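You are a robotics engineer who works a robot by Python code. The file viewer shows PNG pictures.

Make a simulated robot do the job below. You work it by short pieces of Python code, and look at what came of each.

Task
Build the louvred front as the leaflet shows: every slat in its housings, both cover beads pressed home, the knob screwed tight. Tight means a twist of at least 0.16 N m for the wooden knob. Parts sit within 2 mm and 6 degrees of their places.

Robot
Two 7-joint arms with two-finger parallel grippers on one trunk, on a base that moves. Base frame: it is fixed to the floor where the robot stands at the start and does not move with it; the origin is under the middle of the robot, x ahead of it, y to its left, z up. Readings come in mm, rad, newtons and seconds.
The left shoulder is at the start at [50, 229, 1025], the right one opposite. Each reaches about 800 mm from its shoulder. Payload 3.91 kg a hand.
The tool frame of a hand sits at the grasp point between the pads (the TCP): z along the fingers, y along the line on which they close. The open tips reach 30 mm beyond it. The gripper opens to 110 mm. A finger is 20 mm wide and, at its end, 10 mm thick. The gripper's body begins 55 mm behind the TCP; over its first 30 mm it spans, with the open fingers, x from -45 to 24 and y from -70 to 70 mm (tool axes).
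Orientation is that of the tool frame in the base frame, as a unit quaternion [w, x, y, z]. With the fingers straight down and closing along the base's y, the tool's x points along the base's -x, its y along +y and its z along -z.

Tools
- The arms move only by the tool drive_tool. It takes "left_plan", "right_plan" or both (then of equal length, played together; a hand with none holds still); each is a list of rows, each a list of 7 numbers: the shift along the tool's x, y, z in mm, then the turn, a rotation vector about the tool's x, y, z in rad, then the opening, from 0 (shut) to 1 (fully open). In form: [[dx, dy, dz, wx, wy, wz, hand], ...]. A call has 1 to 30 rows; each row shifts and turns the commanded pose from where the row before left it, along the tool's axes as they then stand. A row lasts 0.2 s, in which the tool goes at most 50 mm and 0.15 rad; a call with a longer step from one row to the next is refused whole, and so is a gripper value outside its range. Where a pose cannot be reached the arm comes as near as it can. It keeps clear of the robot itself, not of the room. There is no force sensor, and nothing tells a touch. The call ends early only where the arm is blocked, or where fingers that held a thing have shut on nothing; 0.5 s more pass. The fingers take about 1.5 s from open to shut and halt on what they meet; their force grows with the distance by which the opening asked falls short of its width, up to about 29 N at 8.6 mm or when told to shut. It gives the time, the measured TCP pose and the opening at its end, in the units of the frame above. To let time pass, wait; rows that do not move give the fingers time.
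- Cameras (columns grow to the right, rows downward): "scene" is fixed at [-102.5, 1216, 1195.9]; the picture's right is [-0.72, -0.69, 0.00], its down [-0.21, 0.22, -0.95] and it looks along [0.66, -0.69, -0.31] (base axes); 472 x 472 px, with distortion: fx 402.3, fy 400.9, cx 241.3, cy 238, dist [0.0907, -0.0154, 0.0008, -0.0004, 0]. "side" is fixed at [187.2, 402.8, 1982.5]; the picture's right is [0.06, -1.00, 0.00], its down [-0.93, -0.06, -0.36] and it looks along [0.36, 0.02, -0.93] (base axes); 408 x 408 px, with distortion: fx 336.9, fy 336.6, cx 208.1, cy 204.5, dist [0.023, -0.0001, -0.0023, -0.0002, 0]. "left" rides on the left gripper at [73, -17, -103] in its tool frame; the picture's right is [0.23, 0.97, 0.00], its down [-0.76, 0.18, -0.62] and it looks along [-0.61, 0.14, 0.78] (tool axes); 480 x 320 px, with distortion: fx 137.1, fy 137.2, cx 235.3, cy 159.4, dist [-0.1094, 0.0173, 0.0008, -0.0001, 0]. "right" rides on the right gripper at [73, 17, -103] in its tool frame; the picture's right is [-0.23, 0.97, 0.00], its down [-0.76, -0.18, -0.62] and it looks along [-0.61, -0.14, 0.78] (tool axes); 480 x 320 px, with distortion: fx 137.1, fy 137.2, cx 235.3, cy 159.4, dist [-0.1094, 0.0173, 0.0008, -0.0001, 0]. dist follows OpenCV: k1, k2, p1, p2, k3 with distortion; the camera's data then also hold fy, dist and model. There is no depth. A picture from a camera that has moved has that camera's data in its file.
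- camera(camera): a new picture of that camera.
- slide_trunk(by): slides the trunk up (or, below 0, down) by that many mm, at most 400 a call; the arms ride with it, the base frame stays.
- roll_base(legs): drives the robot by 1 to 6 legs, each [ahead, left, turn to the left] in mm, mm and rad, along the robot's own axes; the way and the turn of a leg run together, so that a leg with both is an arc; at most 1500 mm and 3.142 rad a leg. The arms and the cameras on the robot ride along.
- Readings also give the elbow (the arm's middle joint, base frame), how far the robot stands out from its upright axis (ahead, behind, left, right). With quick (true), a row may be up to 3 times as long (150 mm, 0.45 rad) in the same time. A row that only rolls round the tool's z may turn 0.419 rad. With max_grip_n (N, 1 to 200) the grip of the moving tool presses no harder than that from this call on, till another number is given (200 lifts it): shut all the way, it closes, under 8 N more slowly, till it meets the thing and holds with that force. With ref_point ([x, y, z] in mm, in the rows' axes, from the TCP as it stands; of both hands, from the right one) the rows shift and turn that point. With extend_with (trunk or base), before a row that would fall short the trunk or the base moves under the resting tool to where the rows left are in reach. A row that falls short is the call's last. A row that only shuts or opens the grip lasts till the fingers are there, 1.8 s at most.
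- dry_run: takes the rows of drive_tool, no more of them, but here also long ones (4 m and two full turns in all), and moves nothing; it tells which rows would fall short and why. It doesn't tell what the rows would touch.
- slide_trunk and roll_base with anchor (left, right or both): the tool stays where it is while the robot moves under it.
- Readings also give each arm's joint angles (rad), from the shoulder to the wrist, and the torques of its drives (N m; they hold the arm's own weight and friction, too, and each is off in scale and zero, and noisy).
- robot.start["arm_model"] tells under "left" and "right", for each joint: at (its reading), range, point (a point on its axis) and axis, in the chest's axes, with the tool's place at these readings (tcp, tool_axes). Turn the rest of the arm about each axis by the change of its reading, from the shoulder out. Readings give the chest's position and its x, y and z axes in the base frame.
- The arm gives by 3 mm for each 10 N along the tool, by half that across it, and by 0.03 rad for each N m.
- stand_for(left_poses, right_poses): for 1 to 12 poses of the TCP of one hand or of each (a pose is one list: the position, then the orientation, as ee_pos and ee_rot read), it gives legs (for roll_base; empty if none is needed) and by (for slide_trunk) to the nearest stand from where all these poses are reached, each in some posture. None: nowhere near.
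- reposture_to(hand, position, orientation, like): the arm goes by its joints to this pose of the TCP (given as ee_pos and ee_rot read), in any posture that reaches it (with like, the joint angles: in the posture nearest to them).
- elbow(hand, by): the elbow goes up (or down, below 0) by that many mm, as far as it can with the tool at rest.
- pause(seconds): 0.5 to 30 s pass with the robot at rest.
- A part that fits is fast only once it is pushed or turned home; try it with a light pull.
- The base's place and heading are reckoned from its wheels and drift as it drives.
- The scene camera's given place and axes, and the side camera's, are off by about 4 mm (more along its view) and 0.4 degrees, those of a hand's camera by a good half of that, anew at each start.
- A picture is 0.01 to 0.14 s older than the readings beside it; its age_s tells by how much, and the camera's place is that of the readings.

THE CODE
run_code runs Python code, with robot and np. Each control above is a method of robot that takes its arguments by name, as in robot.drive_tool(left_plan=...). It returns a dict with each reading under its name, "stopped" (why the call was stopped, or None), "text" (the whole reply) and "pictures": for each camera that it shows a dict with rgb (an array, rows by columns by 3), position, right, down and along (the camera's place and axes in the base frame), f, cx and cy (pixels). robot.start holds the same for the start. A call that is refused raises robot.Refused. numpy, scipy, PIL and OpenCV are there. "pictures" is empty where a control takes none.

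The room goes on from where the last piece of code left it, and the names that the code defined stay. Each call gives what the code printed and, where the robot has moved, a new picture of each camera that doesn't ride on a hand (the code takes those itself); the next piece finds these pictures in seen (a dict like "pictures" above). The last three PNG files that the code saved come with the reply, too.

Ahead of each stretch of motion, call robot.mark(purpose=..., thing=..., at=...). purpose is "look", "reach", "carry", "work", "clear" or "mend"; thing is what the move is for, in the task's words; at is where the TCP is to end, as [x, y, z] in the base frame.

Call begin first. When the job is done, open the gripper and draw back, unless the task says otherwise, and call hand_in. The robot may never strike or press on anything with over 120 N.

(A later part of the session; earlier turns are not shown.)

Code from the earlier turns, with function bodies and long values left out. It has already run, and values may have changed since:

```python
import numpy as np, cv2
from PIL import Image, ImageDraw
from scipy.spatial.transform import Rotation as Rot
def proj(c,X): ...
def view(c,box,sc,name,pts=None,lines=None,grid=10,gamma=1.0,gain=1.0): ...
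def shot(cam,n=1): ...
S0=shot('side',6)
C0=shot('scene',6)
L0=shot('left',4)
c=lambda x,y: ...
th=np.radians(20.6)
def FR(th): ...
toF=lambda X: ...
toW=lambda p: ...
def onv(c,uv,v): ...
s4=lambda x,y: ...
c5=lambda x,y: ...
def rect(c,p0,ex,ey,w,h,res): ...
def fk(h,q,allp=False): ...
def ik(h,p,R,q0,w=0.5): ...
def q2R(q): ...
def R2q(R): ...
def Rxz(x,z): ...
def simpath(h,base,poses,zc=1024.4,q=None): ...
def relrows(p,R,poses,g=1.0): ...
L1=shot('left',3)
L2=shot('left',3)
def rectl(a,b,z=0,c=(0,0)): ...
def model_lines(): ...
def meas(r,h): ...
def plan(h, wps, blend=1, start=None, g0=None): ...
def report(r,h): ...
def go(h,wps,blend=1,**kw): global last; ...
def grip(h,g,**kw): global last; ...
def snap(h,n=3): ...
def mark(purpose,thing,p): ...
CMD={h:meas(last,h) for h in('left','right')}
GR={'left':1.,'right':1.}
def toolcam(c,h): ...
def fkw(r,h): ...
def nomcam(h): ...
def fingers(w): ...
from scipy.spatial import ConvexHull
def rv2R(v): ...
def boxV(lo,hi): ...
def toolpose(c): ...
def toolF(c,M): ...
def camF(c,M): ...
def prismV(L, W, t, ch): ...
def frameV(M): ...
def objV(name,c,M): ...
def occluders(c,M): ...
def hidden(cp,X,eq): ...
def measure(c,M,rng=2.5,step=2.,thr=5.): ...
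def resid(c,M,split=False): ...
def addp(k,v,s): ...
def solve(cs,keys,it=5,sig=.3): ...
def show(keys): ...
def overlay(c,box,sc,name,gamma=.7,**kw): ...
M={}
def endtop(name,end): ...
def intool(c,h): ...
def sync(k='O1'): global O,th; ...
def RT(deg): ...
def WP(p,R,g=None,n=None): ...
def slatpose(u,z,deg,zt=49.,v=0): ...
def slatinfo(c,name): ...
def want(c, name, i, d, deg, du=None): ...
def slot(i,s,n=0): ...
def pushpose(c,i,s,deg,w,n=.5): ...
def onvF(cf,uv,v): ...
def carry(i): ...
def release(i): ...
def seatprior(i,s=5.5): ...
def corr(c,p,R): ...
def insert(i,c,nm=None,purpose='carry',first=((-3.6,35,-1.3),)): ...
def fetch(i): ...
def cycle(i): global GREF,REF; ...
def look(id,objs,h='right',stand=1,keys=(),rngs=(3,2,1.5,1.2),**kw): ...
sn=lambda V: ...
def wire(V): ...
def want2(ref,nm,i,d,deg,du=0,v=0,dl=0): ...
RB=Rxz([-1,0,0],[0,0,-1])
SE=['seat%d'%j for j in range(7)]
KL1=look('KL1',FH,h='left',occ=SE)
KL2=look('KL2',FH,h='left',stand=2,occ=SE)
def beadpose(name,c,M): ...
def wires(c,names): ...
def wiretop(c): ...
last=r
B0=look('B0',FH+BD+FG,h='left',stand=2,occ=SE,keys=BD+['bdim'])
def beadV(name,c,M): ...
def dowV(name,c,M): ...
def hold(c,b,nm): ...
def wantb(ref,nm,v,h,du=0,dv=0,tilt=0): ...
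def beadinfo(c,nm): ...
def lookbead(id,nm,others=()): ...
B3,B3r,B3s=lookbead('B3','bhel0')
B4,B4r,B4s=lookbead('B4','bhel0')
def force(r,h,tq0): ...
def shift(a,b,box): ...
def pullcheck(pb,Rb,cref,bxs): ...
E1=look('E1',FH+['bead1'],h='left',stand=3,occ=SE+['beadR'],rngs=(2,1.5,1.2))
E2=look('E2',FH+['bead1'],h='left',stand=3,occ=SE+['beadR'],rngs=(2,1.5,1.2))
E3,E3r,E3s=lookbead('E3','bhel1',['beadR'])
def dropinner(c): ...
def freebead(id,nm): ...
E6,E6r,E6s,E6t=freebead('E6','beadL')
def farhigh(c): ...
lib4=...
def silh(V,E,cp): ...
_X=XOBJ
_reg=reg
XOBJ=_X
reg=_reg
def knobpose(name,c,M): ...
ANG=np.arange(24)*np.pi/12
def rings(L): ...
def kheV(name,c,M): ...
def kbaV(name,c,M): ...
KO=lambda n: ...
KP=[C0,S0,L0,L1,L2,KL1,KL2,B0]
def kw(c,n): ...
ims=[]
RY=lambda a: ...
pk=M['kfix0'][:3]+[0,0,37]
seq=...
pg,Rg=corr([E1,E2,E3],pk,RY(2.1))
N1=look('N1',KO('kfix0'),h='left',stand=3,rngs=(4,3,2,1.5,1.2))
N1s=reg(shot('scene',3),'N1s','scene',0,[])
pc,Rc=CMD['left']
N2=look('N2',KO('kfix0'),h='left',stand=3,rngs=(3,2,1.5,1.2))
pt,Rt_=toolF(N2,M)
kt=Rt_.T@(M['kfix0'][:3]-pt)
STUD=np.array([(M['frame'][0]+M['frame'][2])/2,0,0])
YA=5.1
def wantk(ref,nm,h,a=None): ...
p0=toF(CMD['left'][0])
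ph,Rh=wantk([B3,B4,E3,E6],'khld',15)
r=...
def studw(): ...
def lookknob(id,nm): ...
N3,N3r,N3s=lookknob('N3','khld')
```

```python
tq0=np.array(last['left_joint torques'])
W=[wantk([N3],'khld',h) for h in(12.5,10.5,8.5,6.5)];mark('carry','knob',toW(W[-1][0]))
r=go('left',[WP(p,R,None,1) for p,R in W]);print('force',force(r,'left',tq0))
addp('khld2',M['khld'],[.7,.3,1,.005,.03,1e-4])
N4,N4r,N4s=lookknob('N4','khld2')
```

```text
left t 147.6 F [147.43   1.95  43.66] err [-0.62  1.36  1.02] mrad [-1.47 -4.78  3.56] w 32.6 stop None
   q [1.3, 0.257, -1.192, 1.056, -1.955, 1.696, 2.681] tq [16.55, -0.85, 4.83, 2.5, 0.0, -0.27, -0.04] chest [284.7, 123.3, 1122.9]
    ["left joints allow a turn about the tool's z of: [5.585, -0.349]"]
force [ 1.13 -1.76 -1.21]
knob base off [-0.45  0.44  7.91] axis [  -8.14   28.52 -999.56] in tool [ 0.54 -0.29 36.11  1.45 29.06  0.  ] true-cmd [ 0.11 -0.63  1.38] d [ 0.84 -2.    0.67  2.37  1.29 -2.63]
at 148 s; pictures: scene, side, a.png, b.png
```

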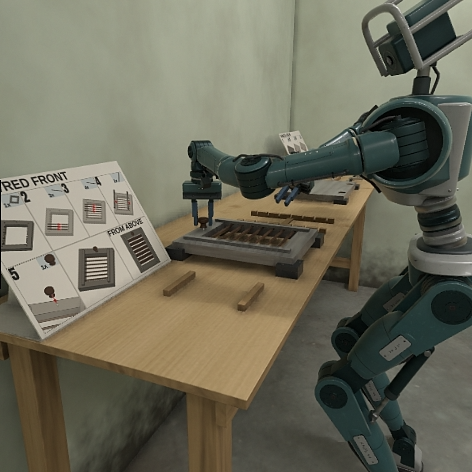

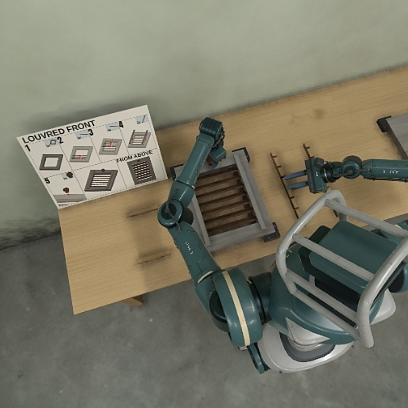

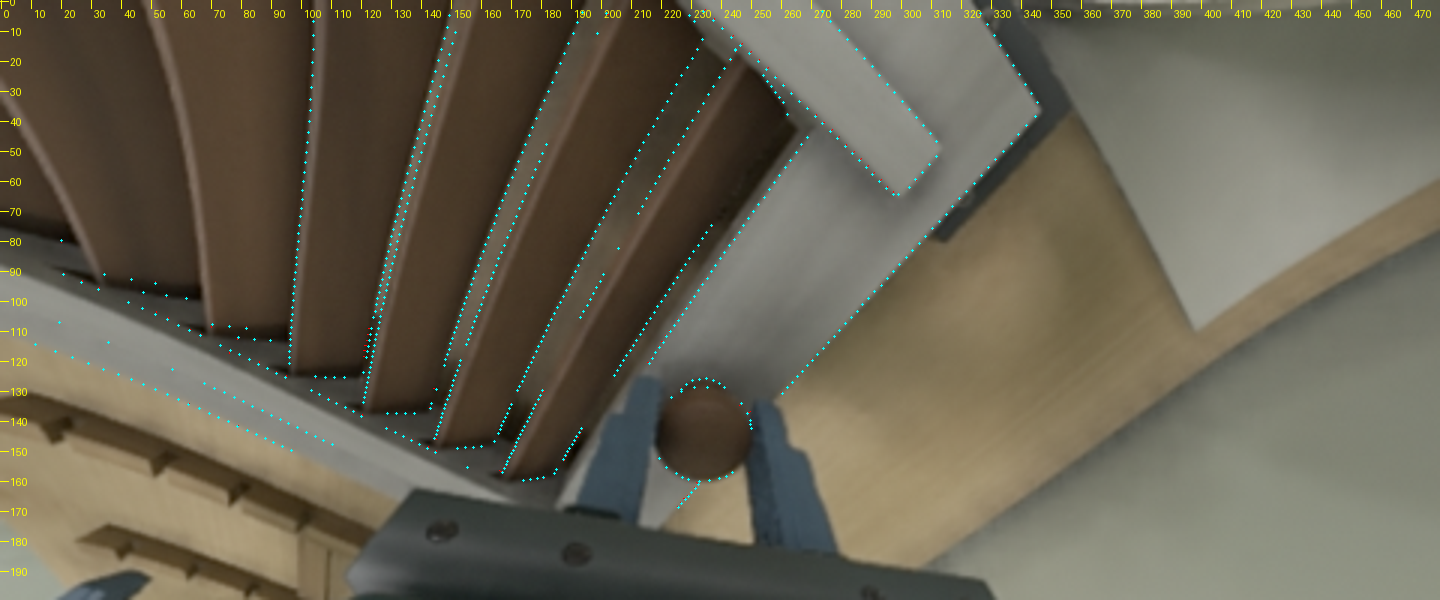

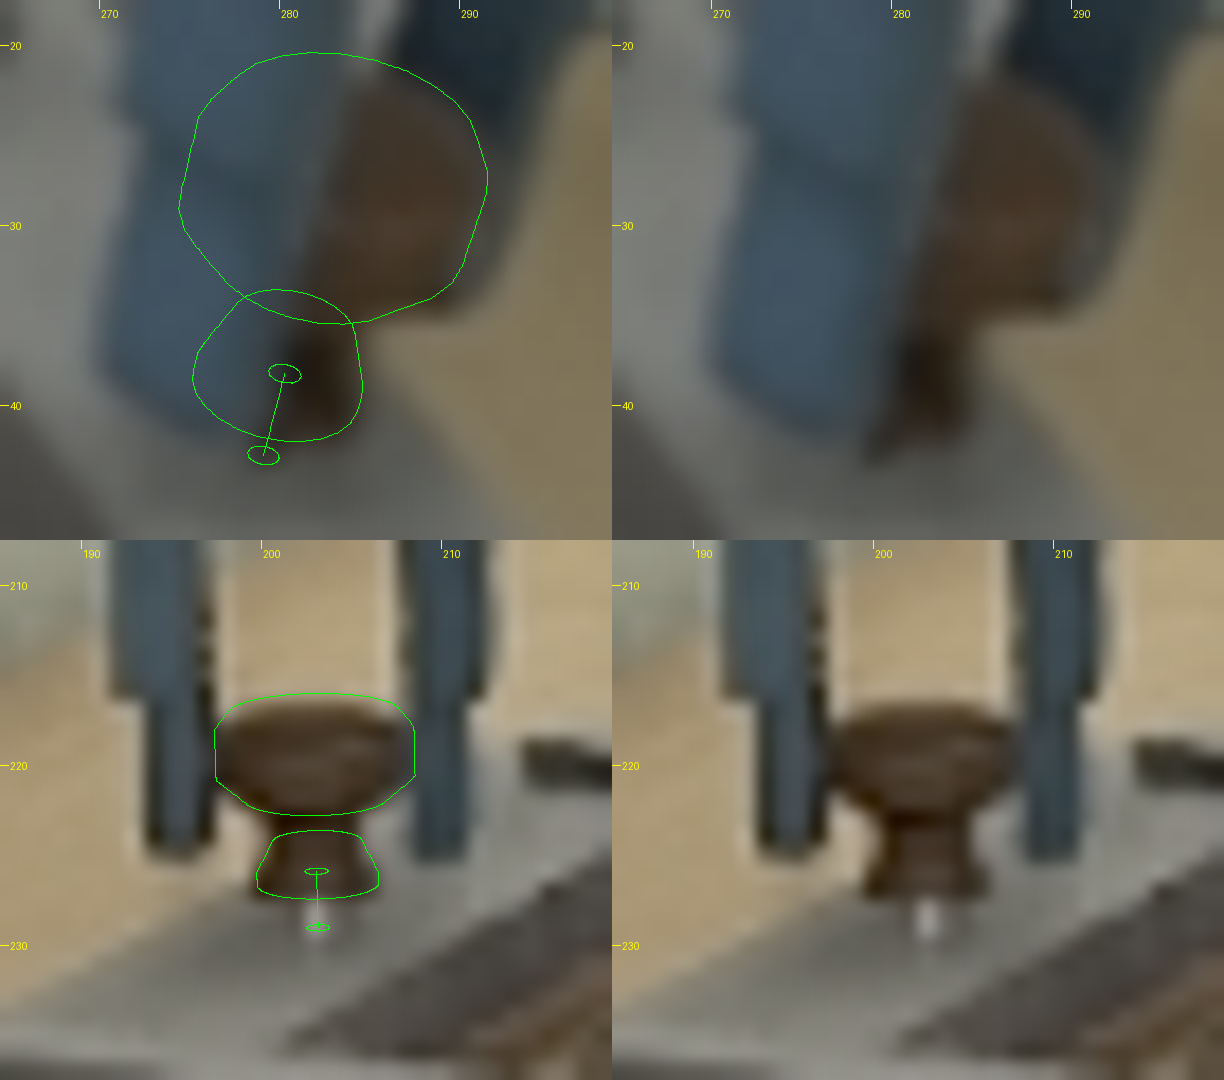

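```python
p,R=wantk([N3],'khld',2.5);mark('carry','knob',toW(p))
r=go('left',[WP(p,R,None,2)],blend=0);print('force',force(r,'left',tq0))
addp('khld2',M['khld'],[.7,.3,1,.005,.02,1e-4])
N5,N5r,N5s=lookknob('N5','khld2')
```

```text
left t 148.1 F [146.46   1.35  41.86] err [-1.59  0.76  3.22] mrad [-1.47 -4.78  3.56] w 32.6 stop None
   q [1.297, 0.257, -1.192, 1.056, -1.957, 1.693, 2.679] tq [15.31, -1.22, 4.35, 1.87, -0.13, -0.6, -0.04] chest [284.4, 123.2, 1123.0]
    ["left joints allow a turn about the tool's z of: [5.585, -0.349]"]
force [ 3.51 -2.87 -4.62]
knob base off [-0.94  0.84  5.58] axis [  -4.96   19.32 -999.8 ] in tool [ 0.66 -0.22 36.02  2.91 18.8   0.  ] true-cmd [-0.43 -0.38  2.97] d [ 0.8  -1.64 -0.47  3.78  0.6  -2.42]
at 148 s; pictures: scene, side, a.png, b.png
```

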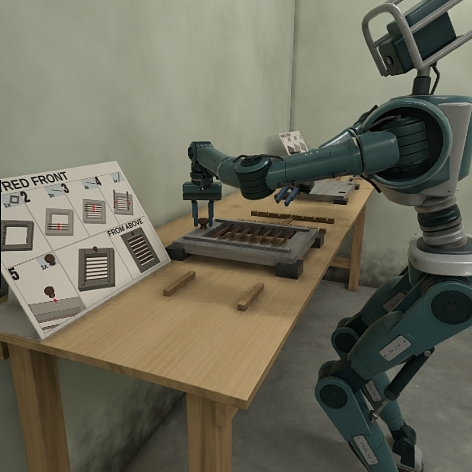

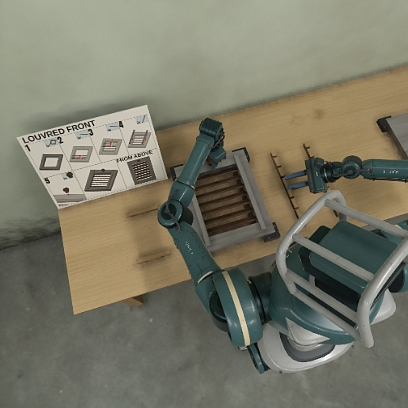

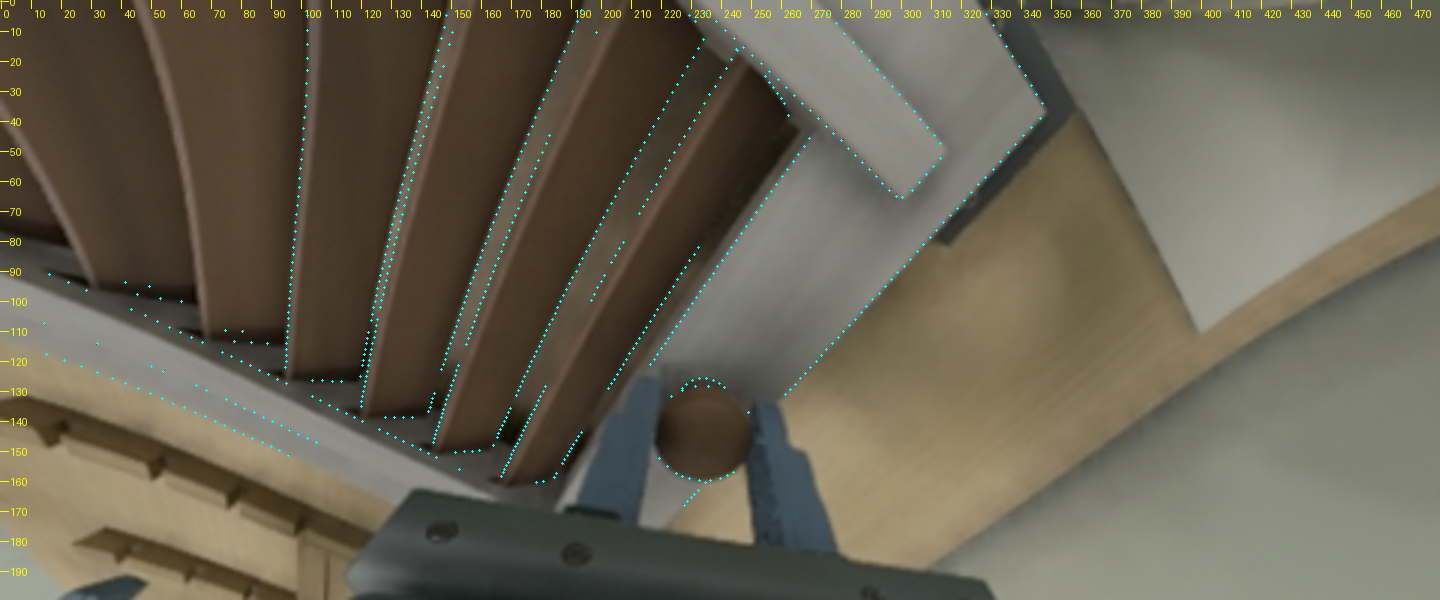

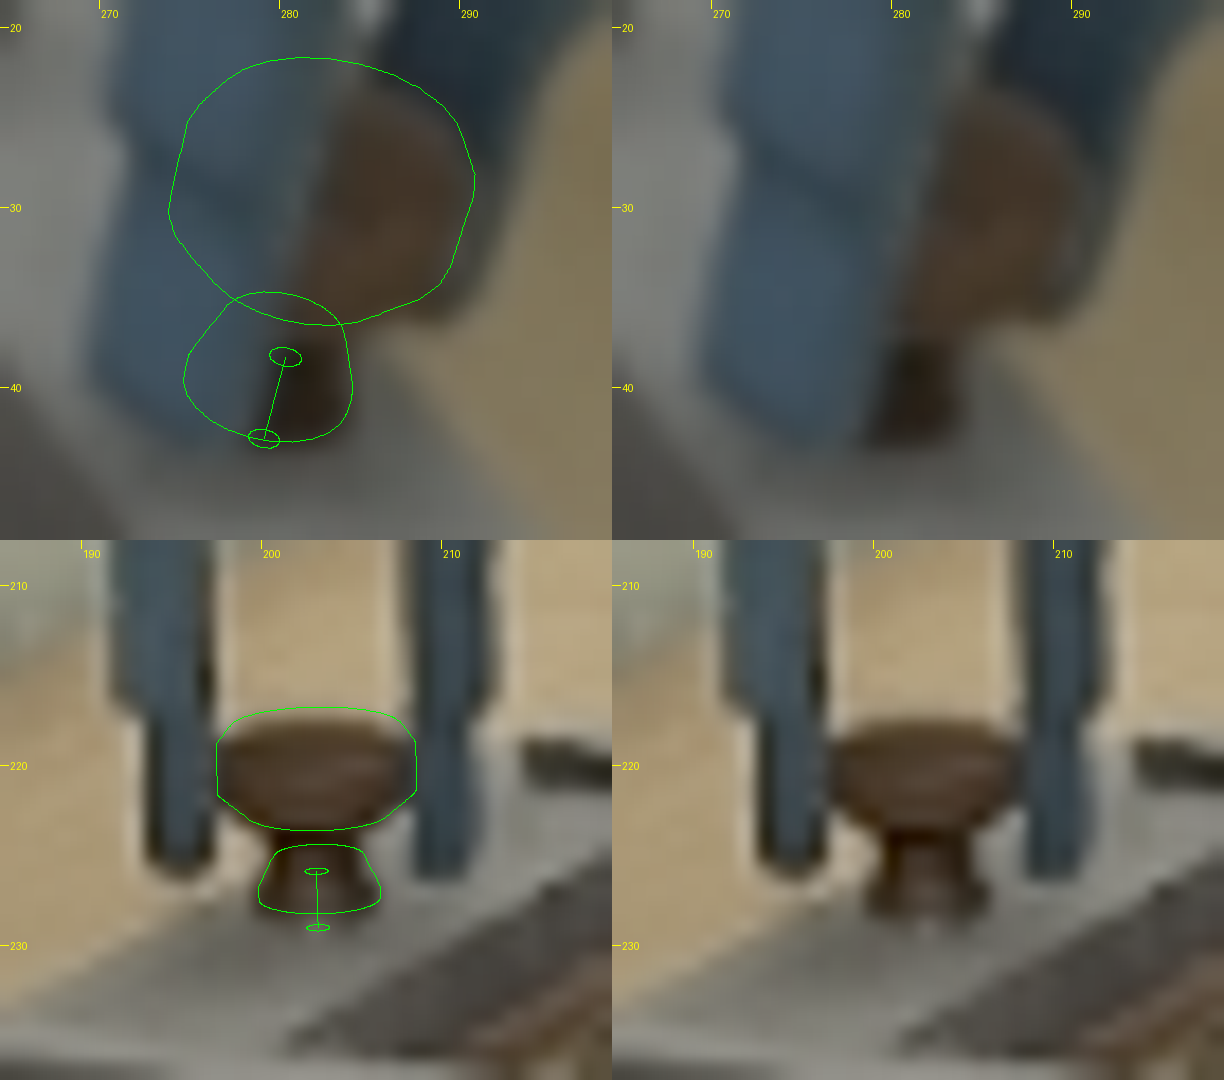

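```python
print(M['khld'],M['khld2'])
print(toF(CMD['left'][0]),STUD, toF(np.array(last['left_ee_pos'])))
print(list(last.keys()))
c,k,s=lookknob('N9','khld2')
```

```text
[ 0.01 -0.26 36.33  0.    0.01  0.  ] [ 0.66 -0.22 36.02  0.    0.02  0.  ]
[148.05   0.59  38.64] [148.28   0.     0.  ] [146.46   1.35  41.86]
['stopped', 'text', 'time', 'left_ee_pos', 'left_ee_rot', 'left_width', 'left_joint angles', 'left_joint torques', 'left_elbow', 'right_ee_pos', 'right_ee_rot', 'right_width', 'right_joint angles', 'right_joint torques', 'right_elbow', "left joints allow a turn about the tool's z of", 'trunk travel left (down, up)', 'robot x, y, heading', 'stands out', 'chest position', 'chest axes', 'pictures']
knob base off [-0.93  0.88  5.61] axis [  -5.13   20.16 -999.78] in tool [ 0.69 -0.21 36.    2.57 19.58  0.  ] true-cmd [-0.41 -0.38  2.97] d [ 0.82 -1.65 -0.47  3.76  0.78 -2.36]
at 148 s; pictures: a.png, b.png
```

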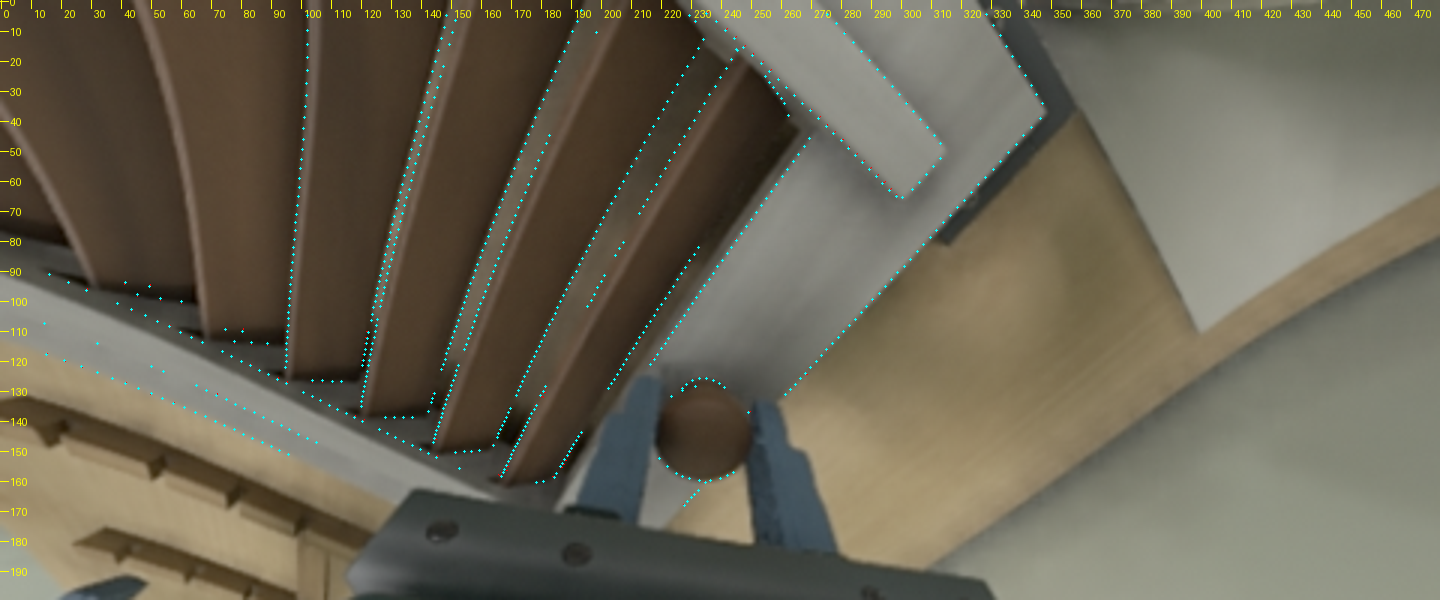

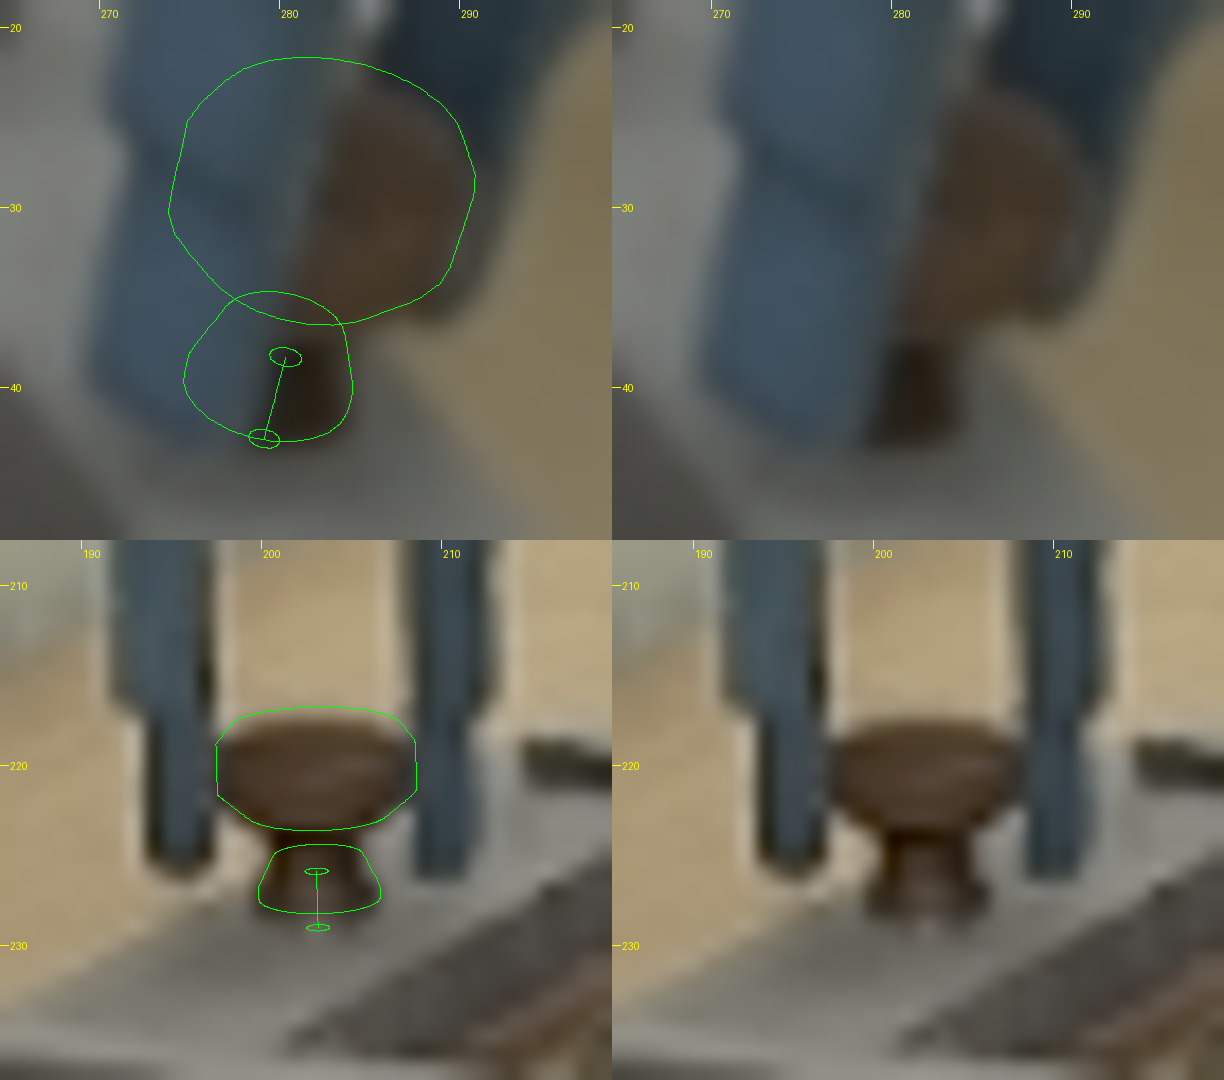

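```python
def roll(ang,n,g,**kw):
    global last
    r=robot.drive_tool(left_plan=[[0,0,0,0,0,ang/n,g]]*n,**kw)
    p,R=CMD['left'];CMD['left']=(p,R@rv2R(np.array([0,0,ang])));GR['left']=g;last=r
    print('stopped',r['stopped'],'t',r['time'],'F pos',toF(np.array(r['left_ee_pos'])),'w',r['left_width'],'q7',r['left_joint angles'][6],'tq',r['left_joint torques'],'force',force(r,'left',tq0), r["left joints allow a turn about the tool's z of"])
    return r
mark('work','knob',CMD['left'][0])
S0=s
r=roll(3.7,9,0)
print(r['text'])
c,k,s=lookknob('N10','khld2')
```

```text
stopped None t 150.4 F pos [148.     0.89  41.86] w 32.6 q7 -0.997 tq [16.59, 0.35, 4.72, 0.53, -0.23, -0.33, -0.09] force [ 5.4  -0.17 -2.98] [1.92, -4.014]
time: 150.4
left_ee_pos: [792.3, 429.7, 888.6]
left_ee_rot: [0.0, 0.77, -0.638, 0.0]
left_width: 32.6
left_joint angles: [1.417, 0.283, -1.438, 1.045, -1.74, 1.574, -0.997]
left_joint torques: [16.59, 0.35, 4.72, 0.53, -0.23, -0.33, -0.09]
left_elbow: [507.3, 525.3, 1078.9]
right_ee_pos: [704.3, 136.6, 917.1]
right_ee_rot: [-0.297, 0.538, 0.705, 0.355]
right_width: 23.0
right_joint angles: [1.738, 1.19, -2.124, 2.178, -1.087, 0.33, -1.005]
right_joint torques: [12.75, -0.58, 8.75, 1.58, 0.19, -0.43, -0.07]
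right_elbow: [636.2, -290.6, 1135.3]
left joints allow a turn about the tool's z of: [1.92, -4.014]
trunk travel left (down, up): [-344.0, 159.0]
robot x, y, heading: [285.7, 121.7, 0.365]
stands out: [641.0, 295.0, 363.0, 579.0]
chest position: [284.3, 123.0, 1123.0]
chest axes: [[0.934, 0.3573, 0.0006], [-0.3573, 0.934, 0.0001], [-0.0005, -0.0003, 1.0]]
knob base off [ 0.19 -1.79  4.08] axis [  -3.24  -24.02 -999.71] in tool [ 0.48 -0.25 35.95  1.92 21.29  0.  ] true-cmd [ 0.31 -1.77  1.39] d [ 1.16 -2.07 -1.31 -2.32 -0.39 -1.49]
at 150 s; pictures: scene, side, a.png, b.png
```

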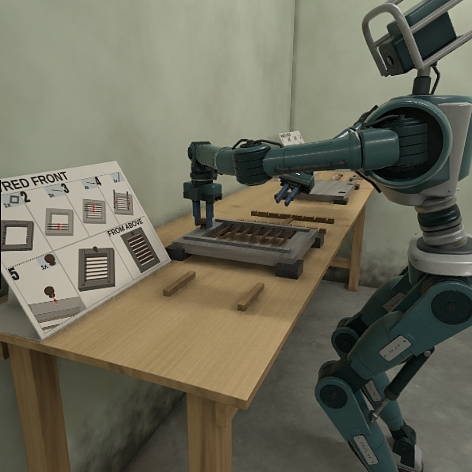

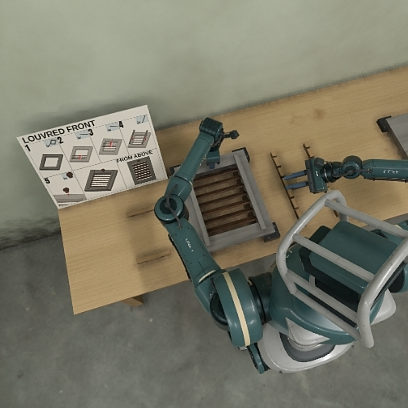

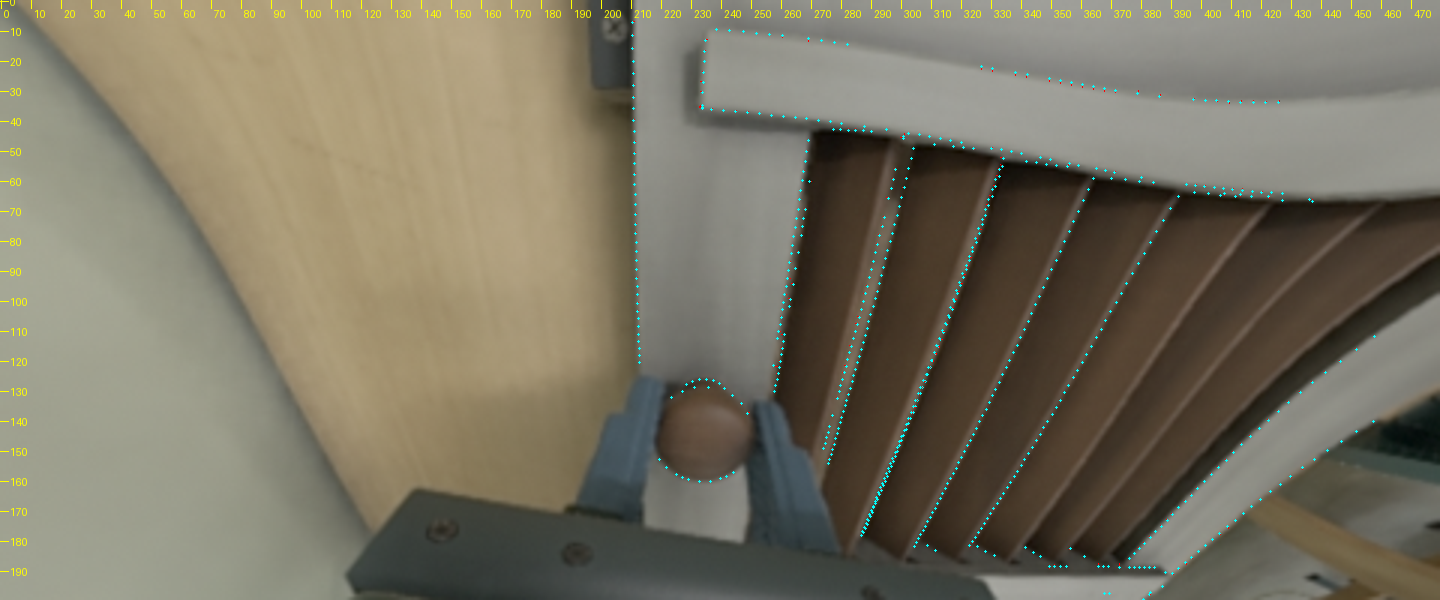

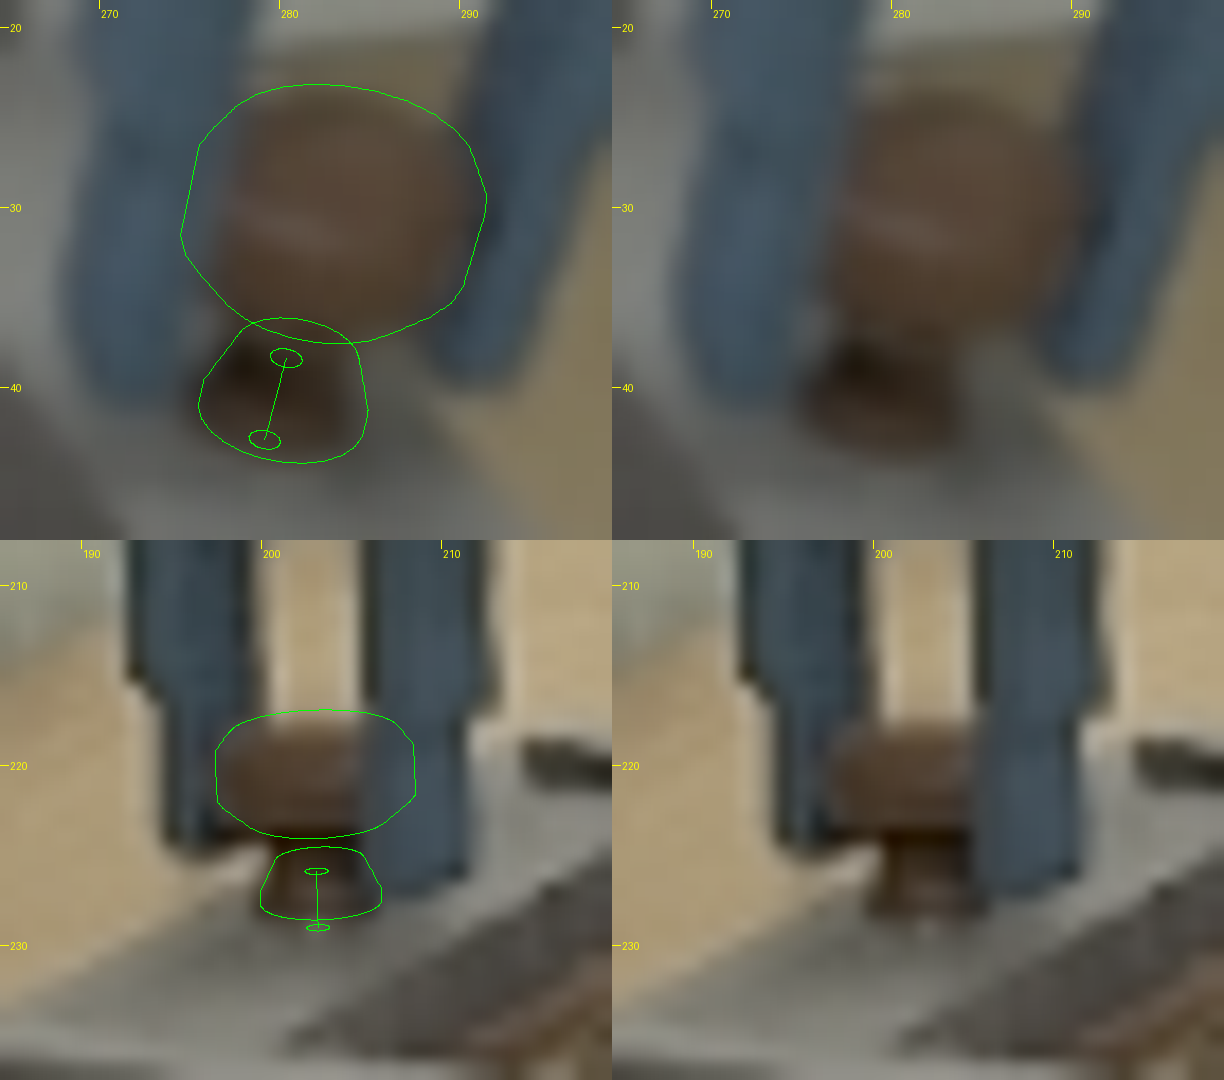

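```python
print(shift(S0,s,(200,226,205,231)),shift(S0,s,(201,215,205,220)),shift(S0,s,(201,222,205,226)))
S1=shot('scene',6);D1=shot('side',6)
a=view(S1,(0,240,110,340),9,None);b=view(D1,(35,160,100,215),14,None)
Image.fromarray(a).save('a.png');Image.fromarray(b).save('b.png')
Image.fromarray(np.hstack([view(x,(185,205,220,240),18,None,gamma=.7) for x in(S0,S1)])).save('c.png')
```

```text
0.309 0.332 0.18
Traceback (most recent call last):
  File "code71", line 4, in <module>
    Image.fromarray(a).save('a.png');Image.fromarray(b).save('b.png')
    ~~~~~~~~~~~~~~~^^^
TypeError: a bytes-like object is required, not 'Image'
at 150 s; pictures: none, as the robot has not moved
```

```python
a.save('a.png');b.save('b.png')
Image.fromarray(np.hstack([view(x,(185,205,220,240),18,None,gamma=.7) for x in(S0,S1)])).save('c.png')
```

```text
at 150 s; pictures: a.png, b.png, c.png
```

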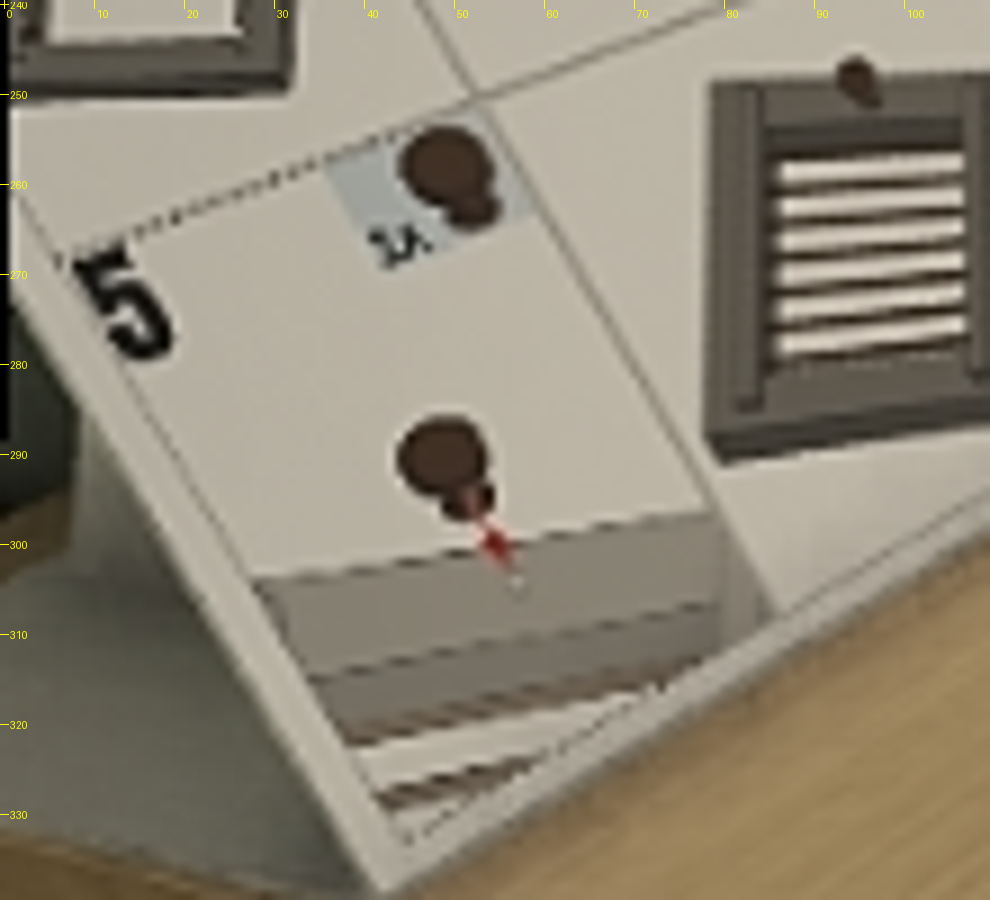

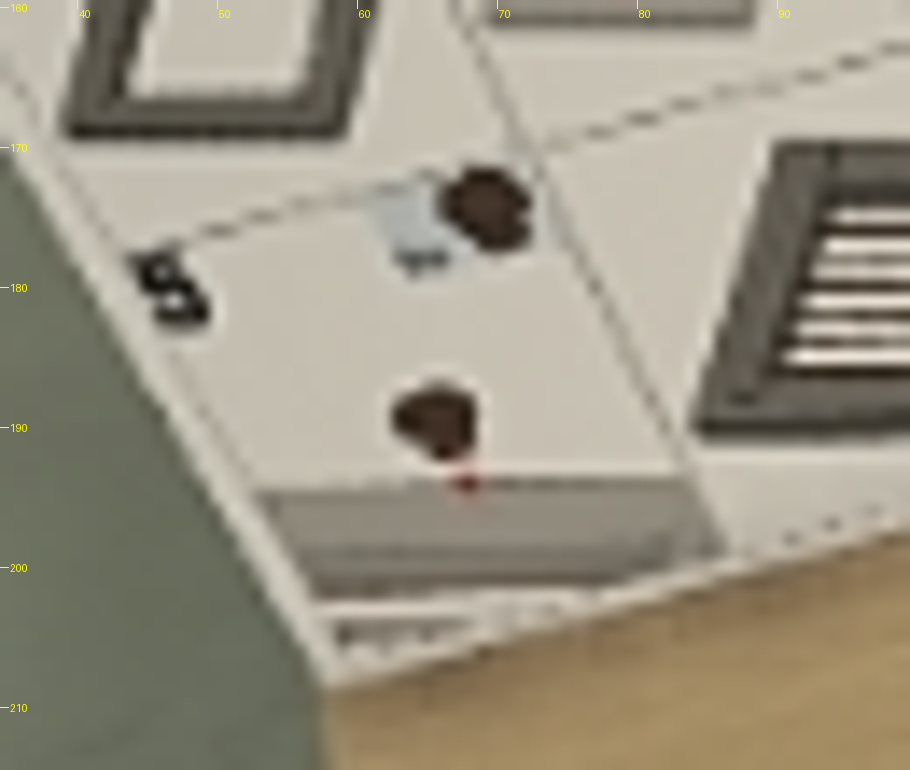

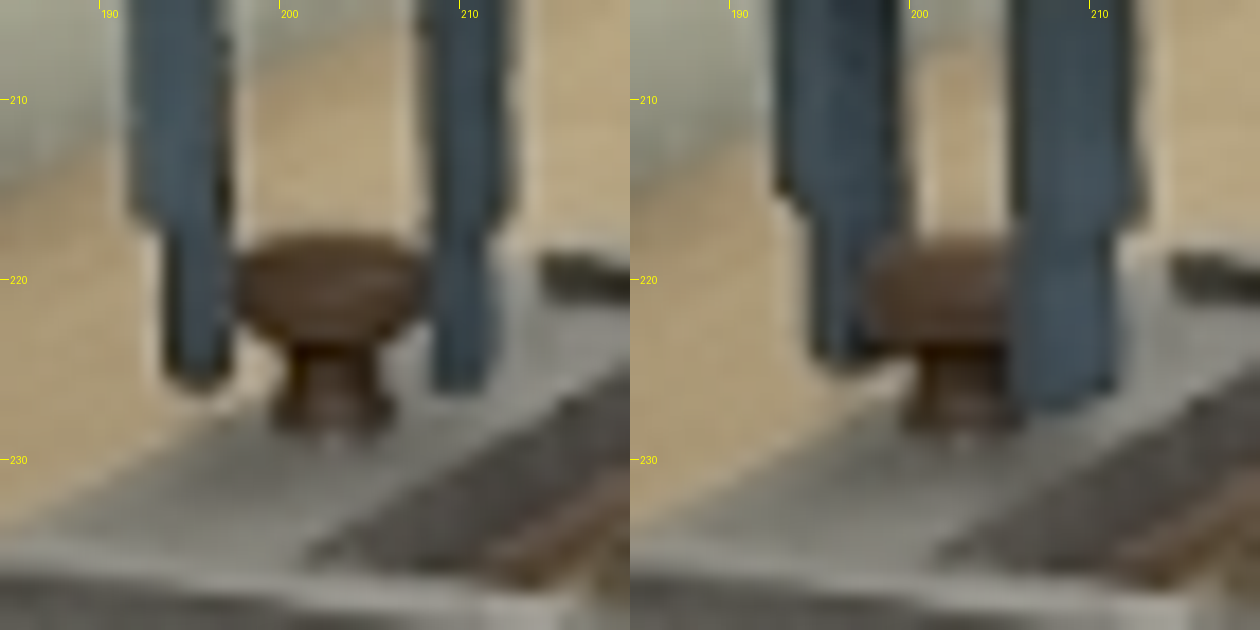

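```python
r=roll(1.82,5,0)
c,k,s=lookknob('N11','khld2');S2=shot('scene',6)
print(shift(S0,S2,(200,226,205,231)),shift(S0,S2,(201,215,205,220)),shift(S0,S2,(201,222,205,226)))
Image.fromarray(np.hstack([view(x,(185,205,220,240),14,None,gamma=.7) for x in(S0,S1,S2)])).save('c.png')
```

```text
stopped None t 151.7 F pos [147.36   0.91  41.36] w 32.6 q7 -2.81 tq [17.11, -0.99, 5.06, 0.34, -0.24, -0.79, -0.1] force [ 8.25 -2.78 -3.39] [0.175, -5.934]
knob base off [-1.58 -0.28  4.12] axis [ -23.93   12.84 -999.63] in tool [ 0.26 -0.28 36.55 -0.21 26.35  0.  ] true-cmd [-1.   -0.79  2.03] d [ 0.06 -0.89 -0.74  0.56 -1.67  2.08]
0.576 0.283 0.292
at 152 s; pictures: scene, side, a.png, b.png, c.png
```

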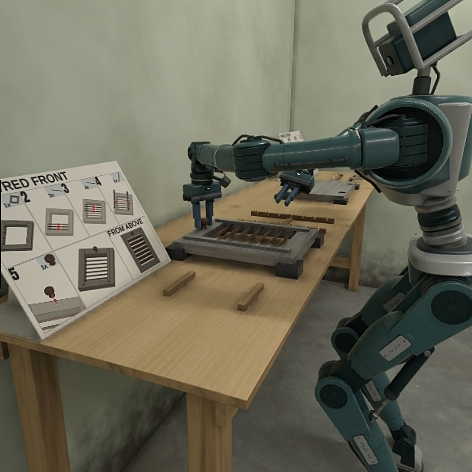

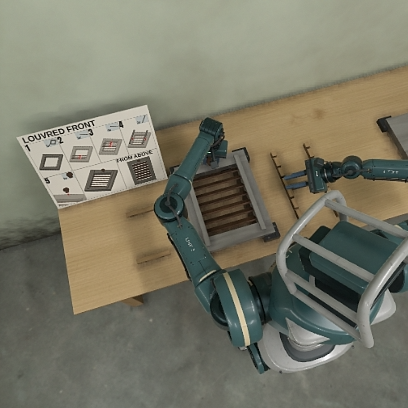

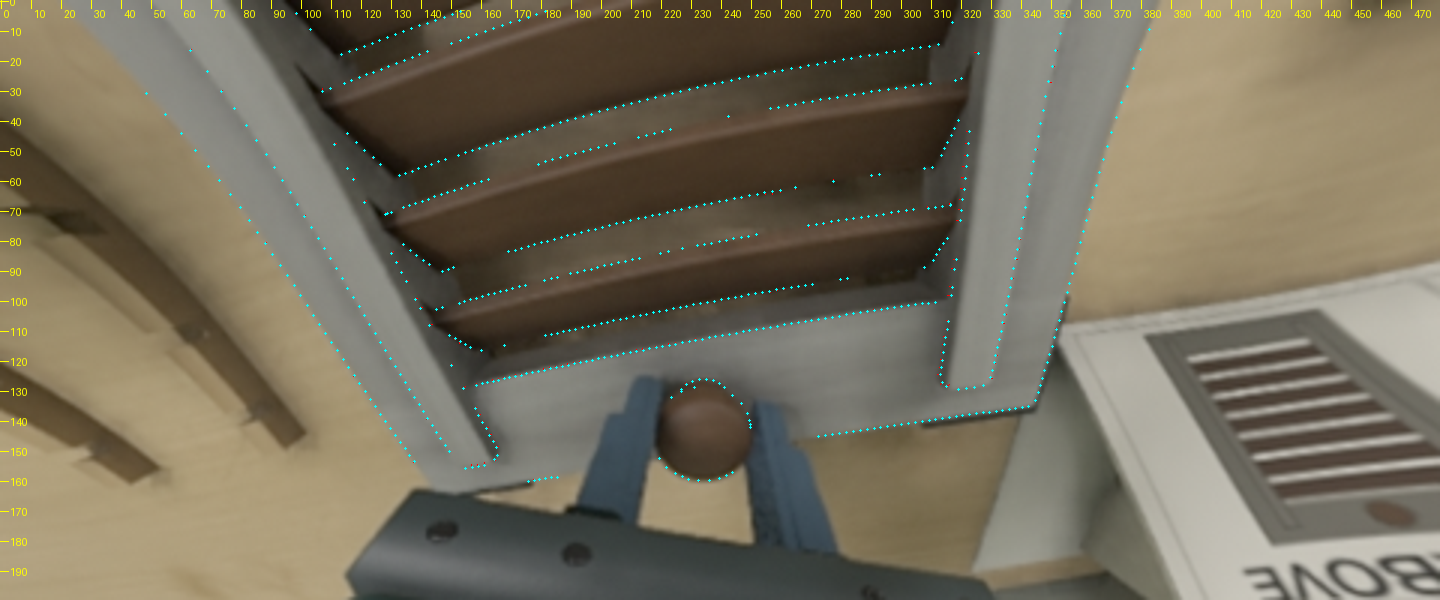

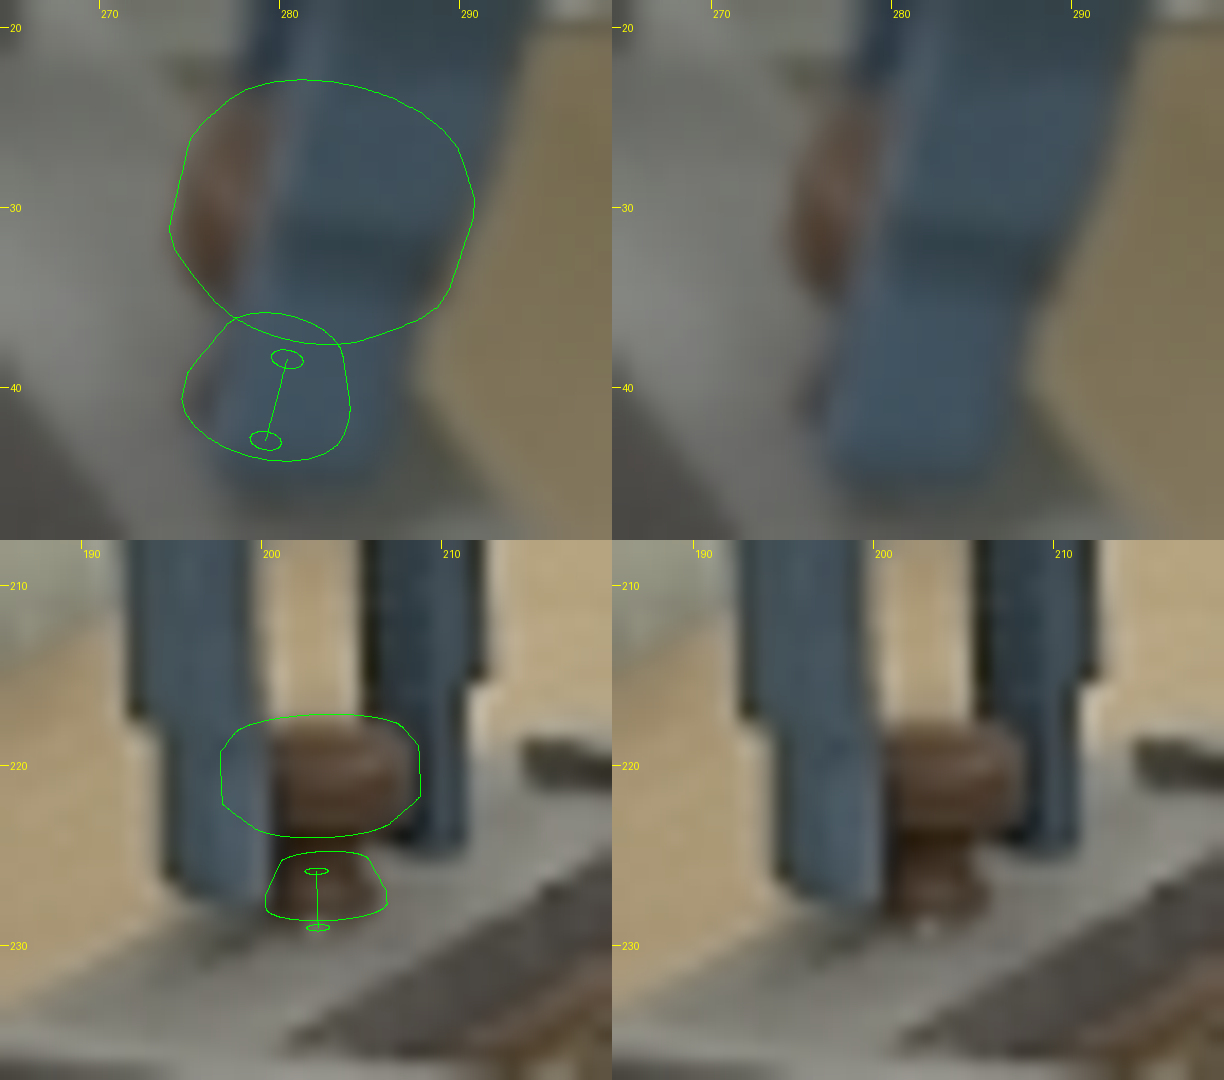

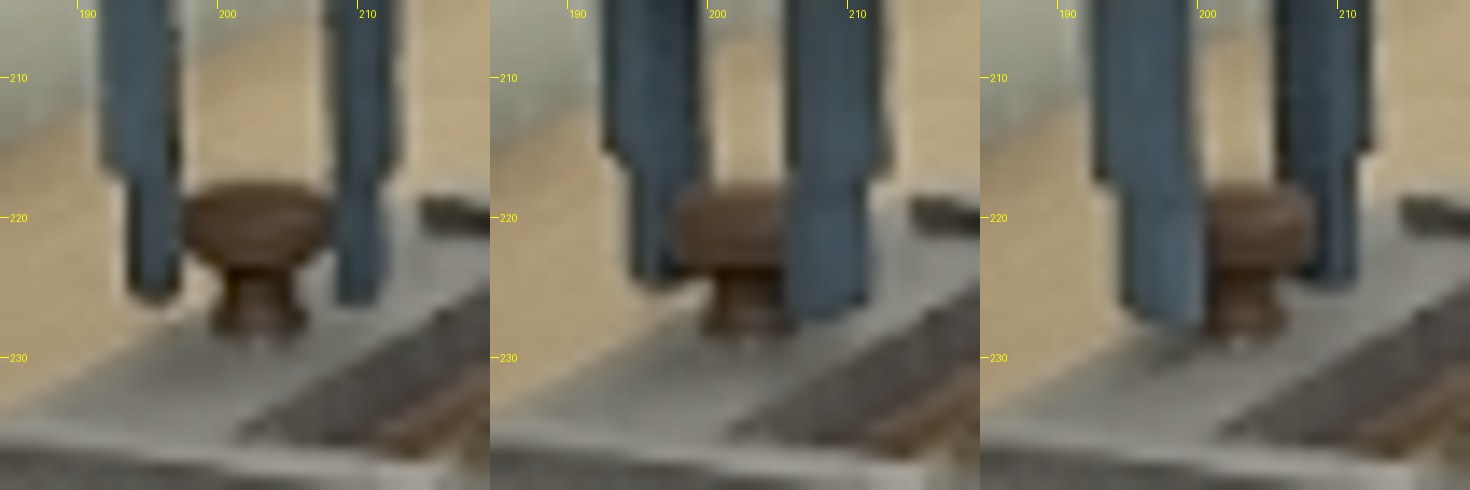

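```python
def stroke(ang,n,g,dz=0,**kw):
    global last
    rows=[[0,0,0,0,0,0,g]]+([[0,0,dz,0,0,0,g]] if dz else [])+[[0,0,0,0,0,ang/n,g]]*n
    r=robot.drive_tool(left_plan=rows,**kw)
    p,R=CMD['left'];CMD['left']=(p+R[:,2]*dz,R@rv2R(np.array([0,0,ang])));GR['left']=g;last=r
    print('stopped',r['stopped'],'t',r['time'],'F pos',toF(np.array(r['left_ee_pos'])),'w',r['left_width'],'q',r['left_joint angles'],'tq',r['left_joint torques'],'force',force(r,'left',tq0), r["left joints allow a turn about the tool's z of"])
    return r
print(robot.dry_run(left_plan=[[0,0,0,0,0,-5.7/14,.4]]*14)['text'][:600])
mark('work','knob',CMD['left'][0])
r=stroke(-5.7,14,0.4)
M['kfree']=M['khld2'].copy() if False else None
M.pop('kfree')
U1=dict(s=shot('scene',6),l=shot('left',4),r=shot('right',4))
print(shift(S0,U1['s'],(199,226,207,231)),shift(S0,U1['s'],(199,215,207,220)),shift(S0,U1['s'],(199,222,207,226)))
Image.fromarray(np.hstack([view(x,(185,205,220,240),14,None,gamma=.7) for x in(S0,U1['s'])])).save('a.png')
Image.fromarray(np.hstack([view(U1['l'],(200,110,270,180),8,None,gamma=.7),view(U1['r'],(263,15,298,50),16,None,gamma=.7)])).save('b.png')
```

```text
every row is in reach
stopped None t 155.5 F pos [147.64   0.49  40.26] w 44.0 q [1.299, 0.25, -1.196, 1.044, -1.955, 1.693, 2.857] tq [16.44, -0.01, 4.67, 2.46, -0.06, -0.09, 0.0] force [ 0.21 -0.29 -0.97] [5.76, -0.175]
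0.18 0.387 0.425
at 156 s; pictures: scene, side, a.png, b.png
```

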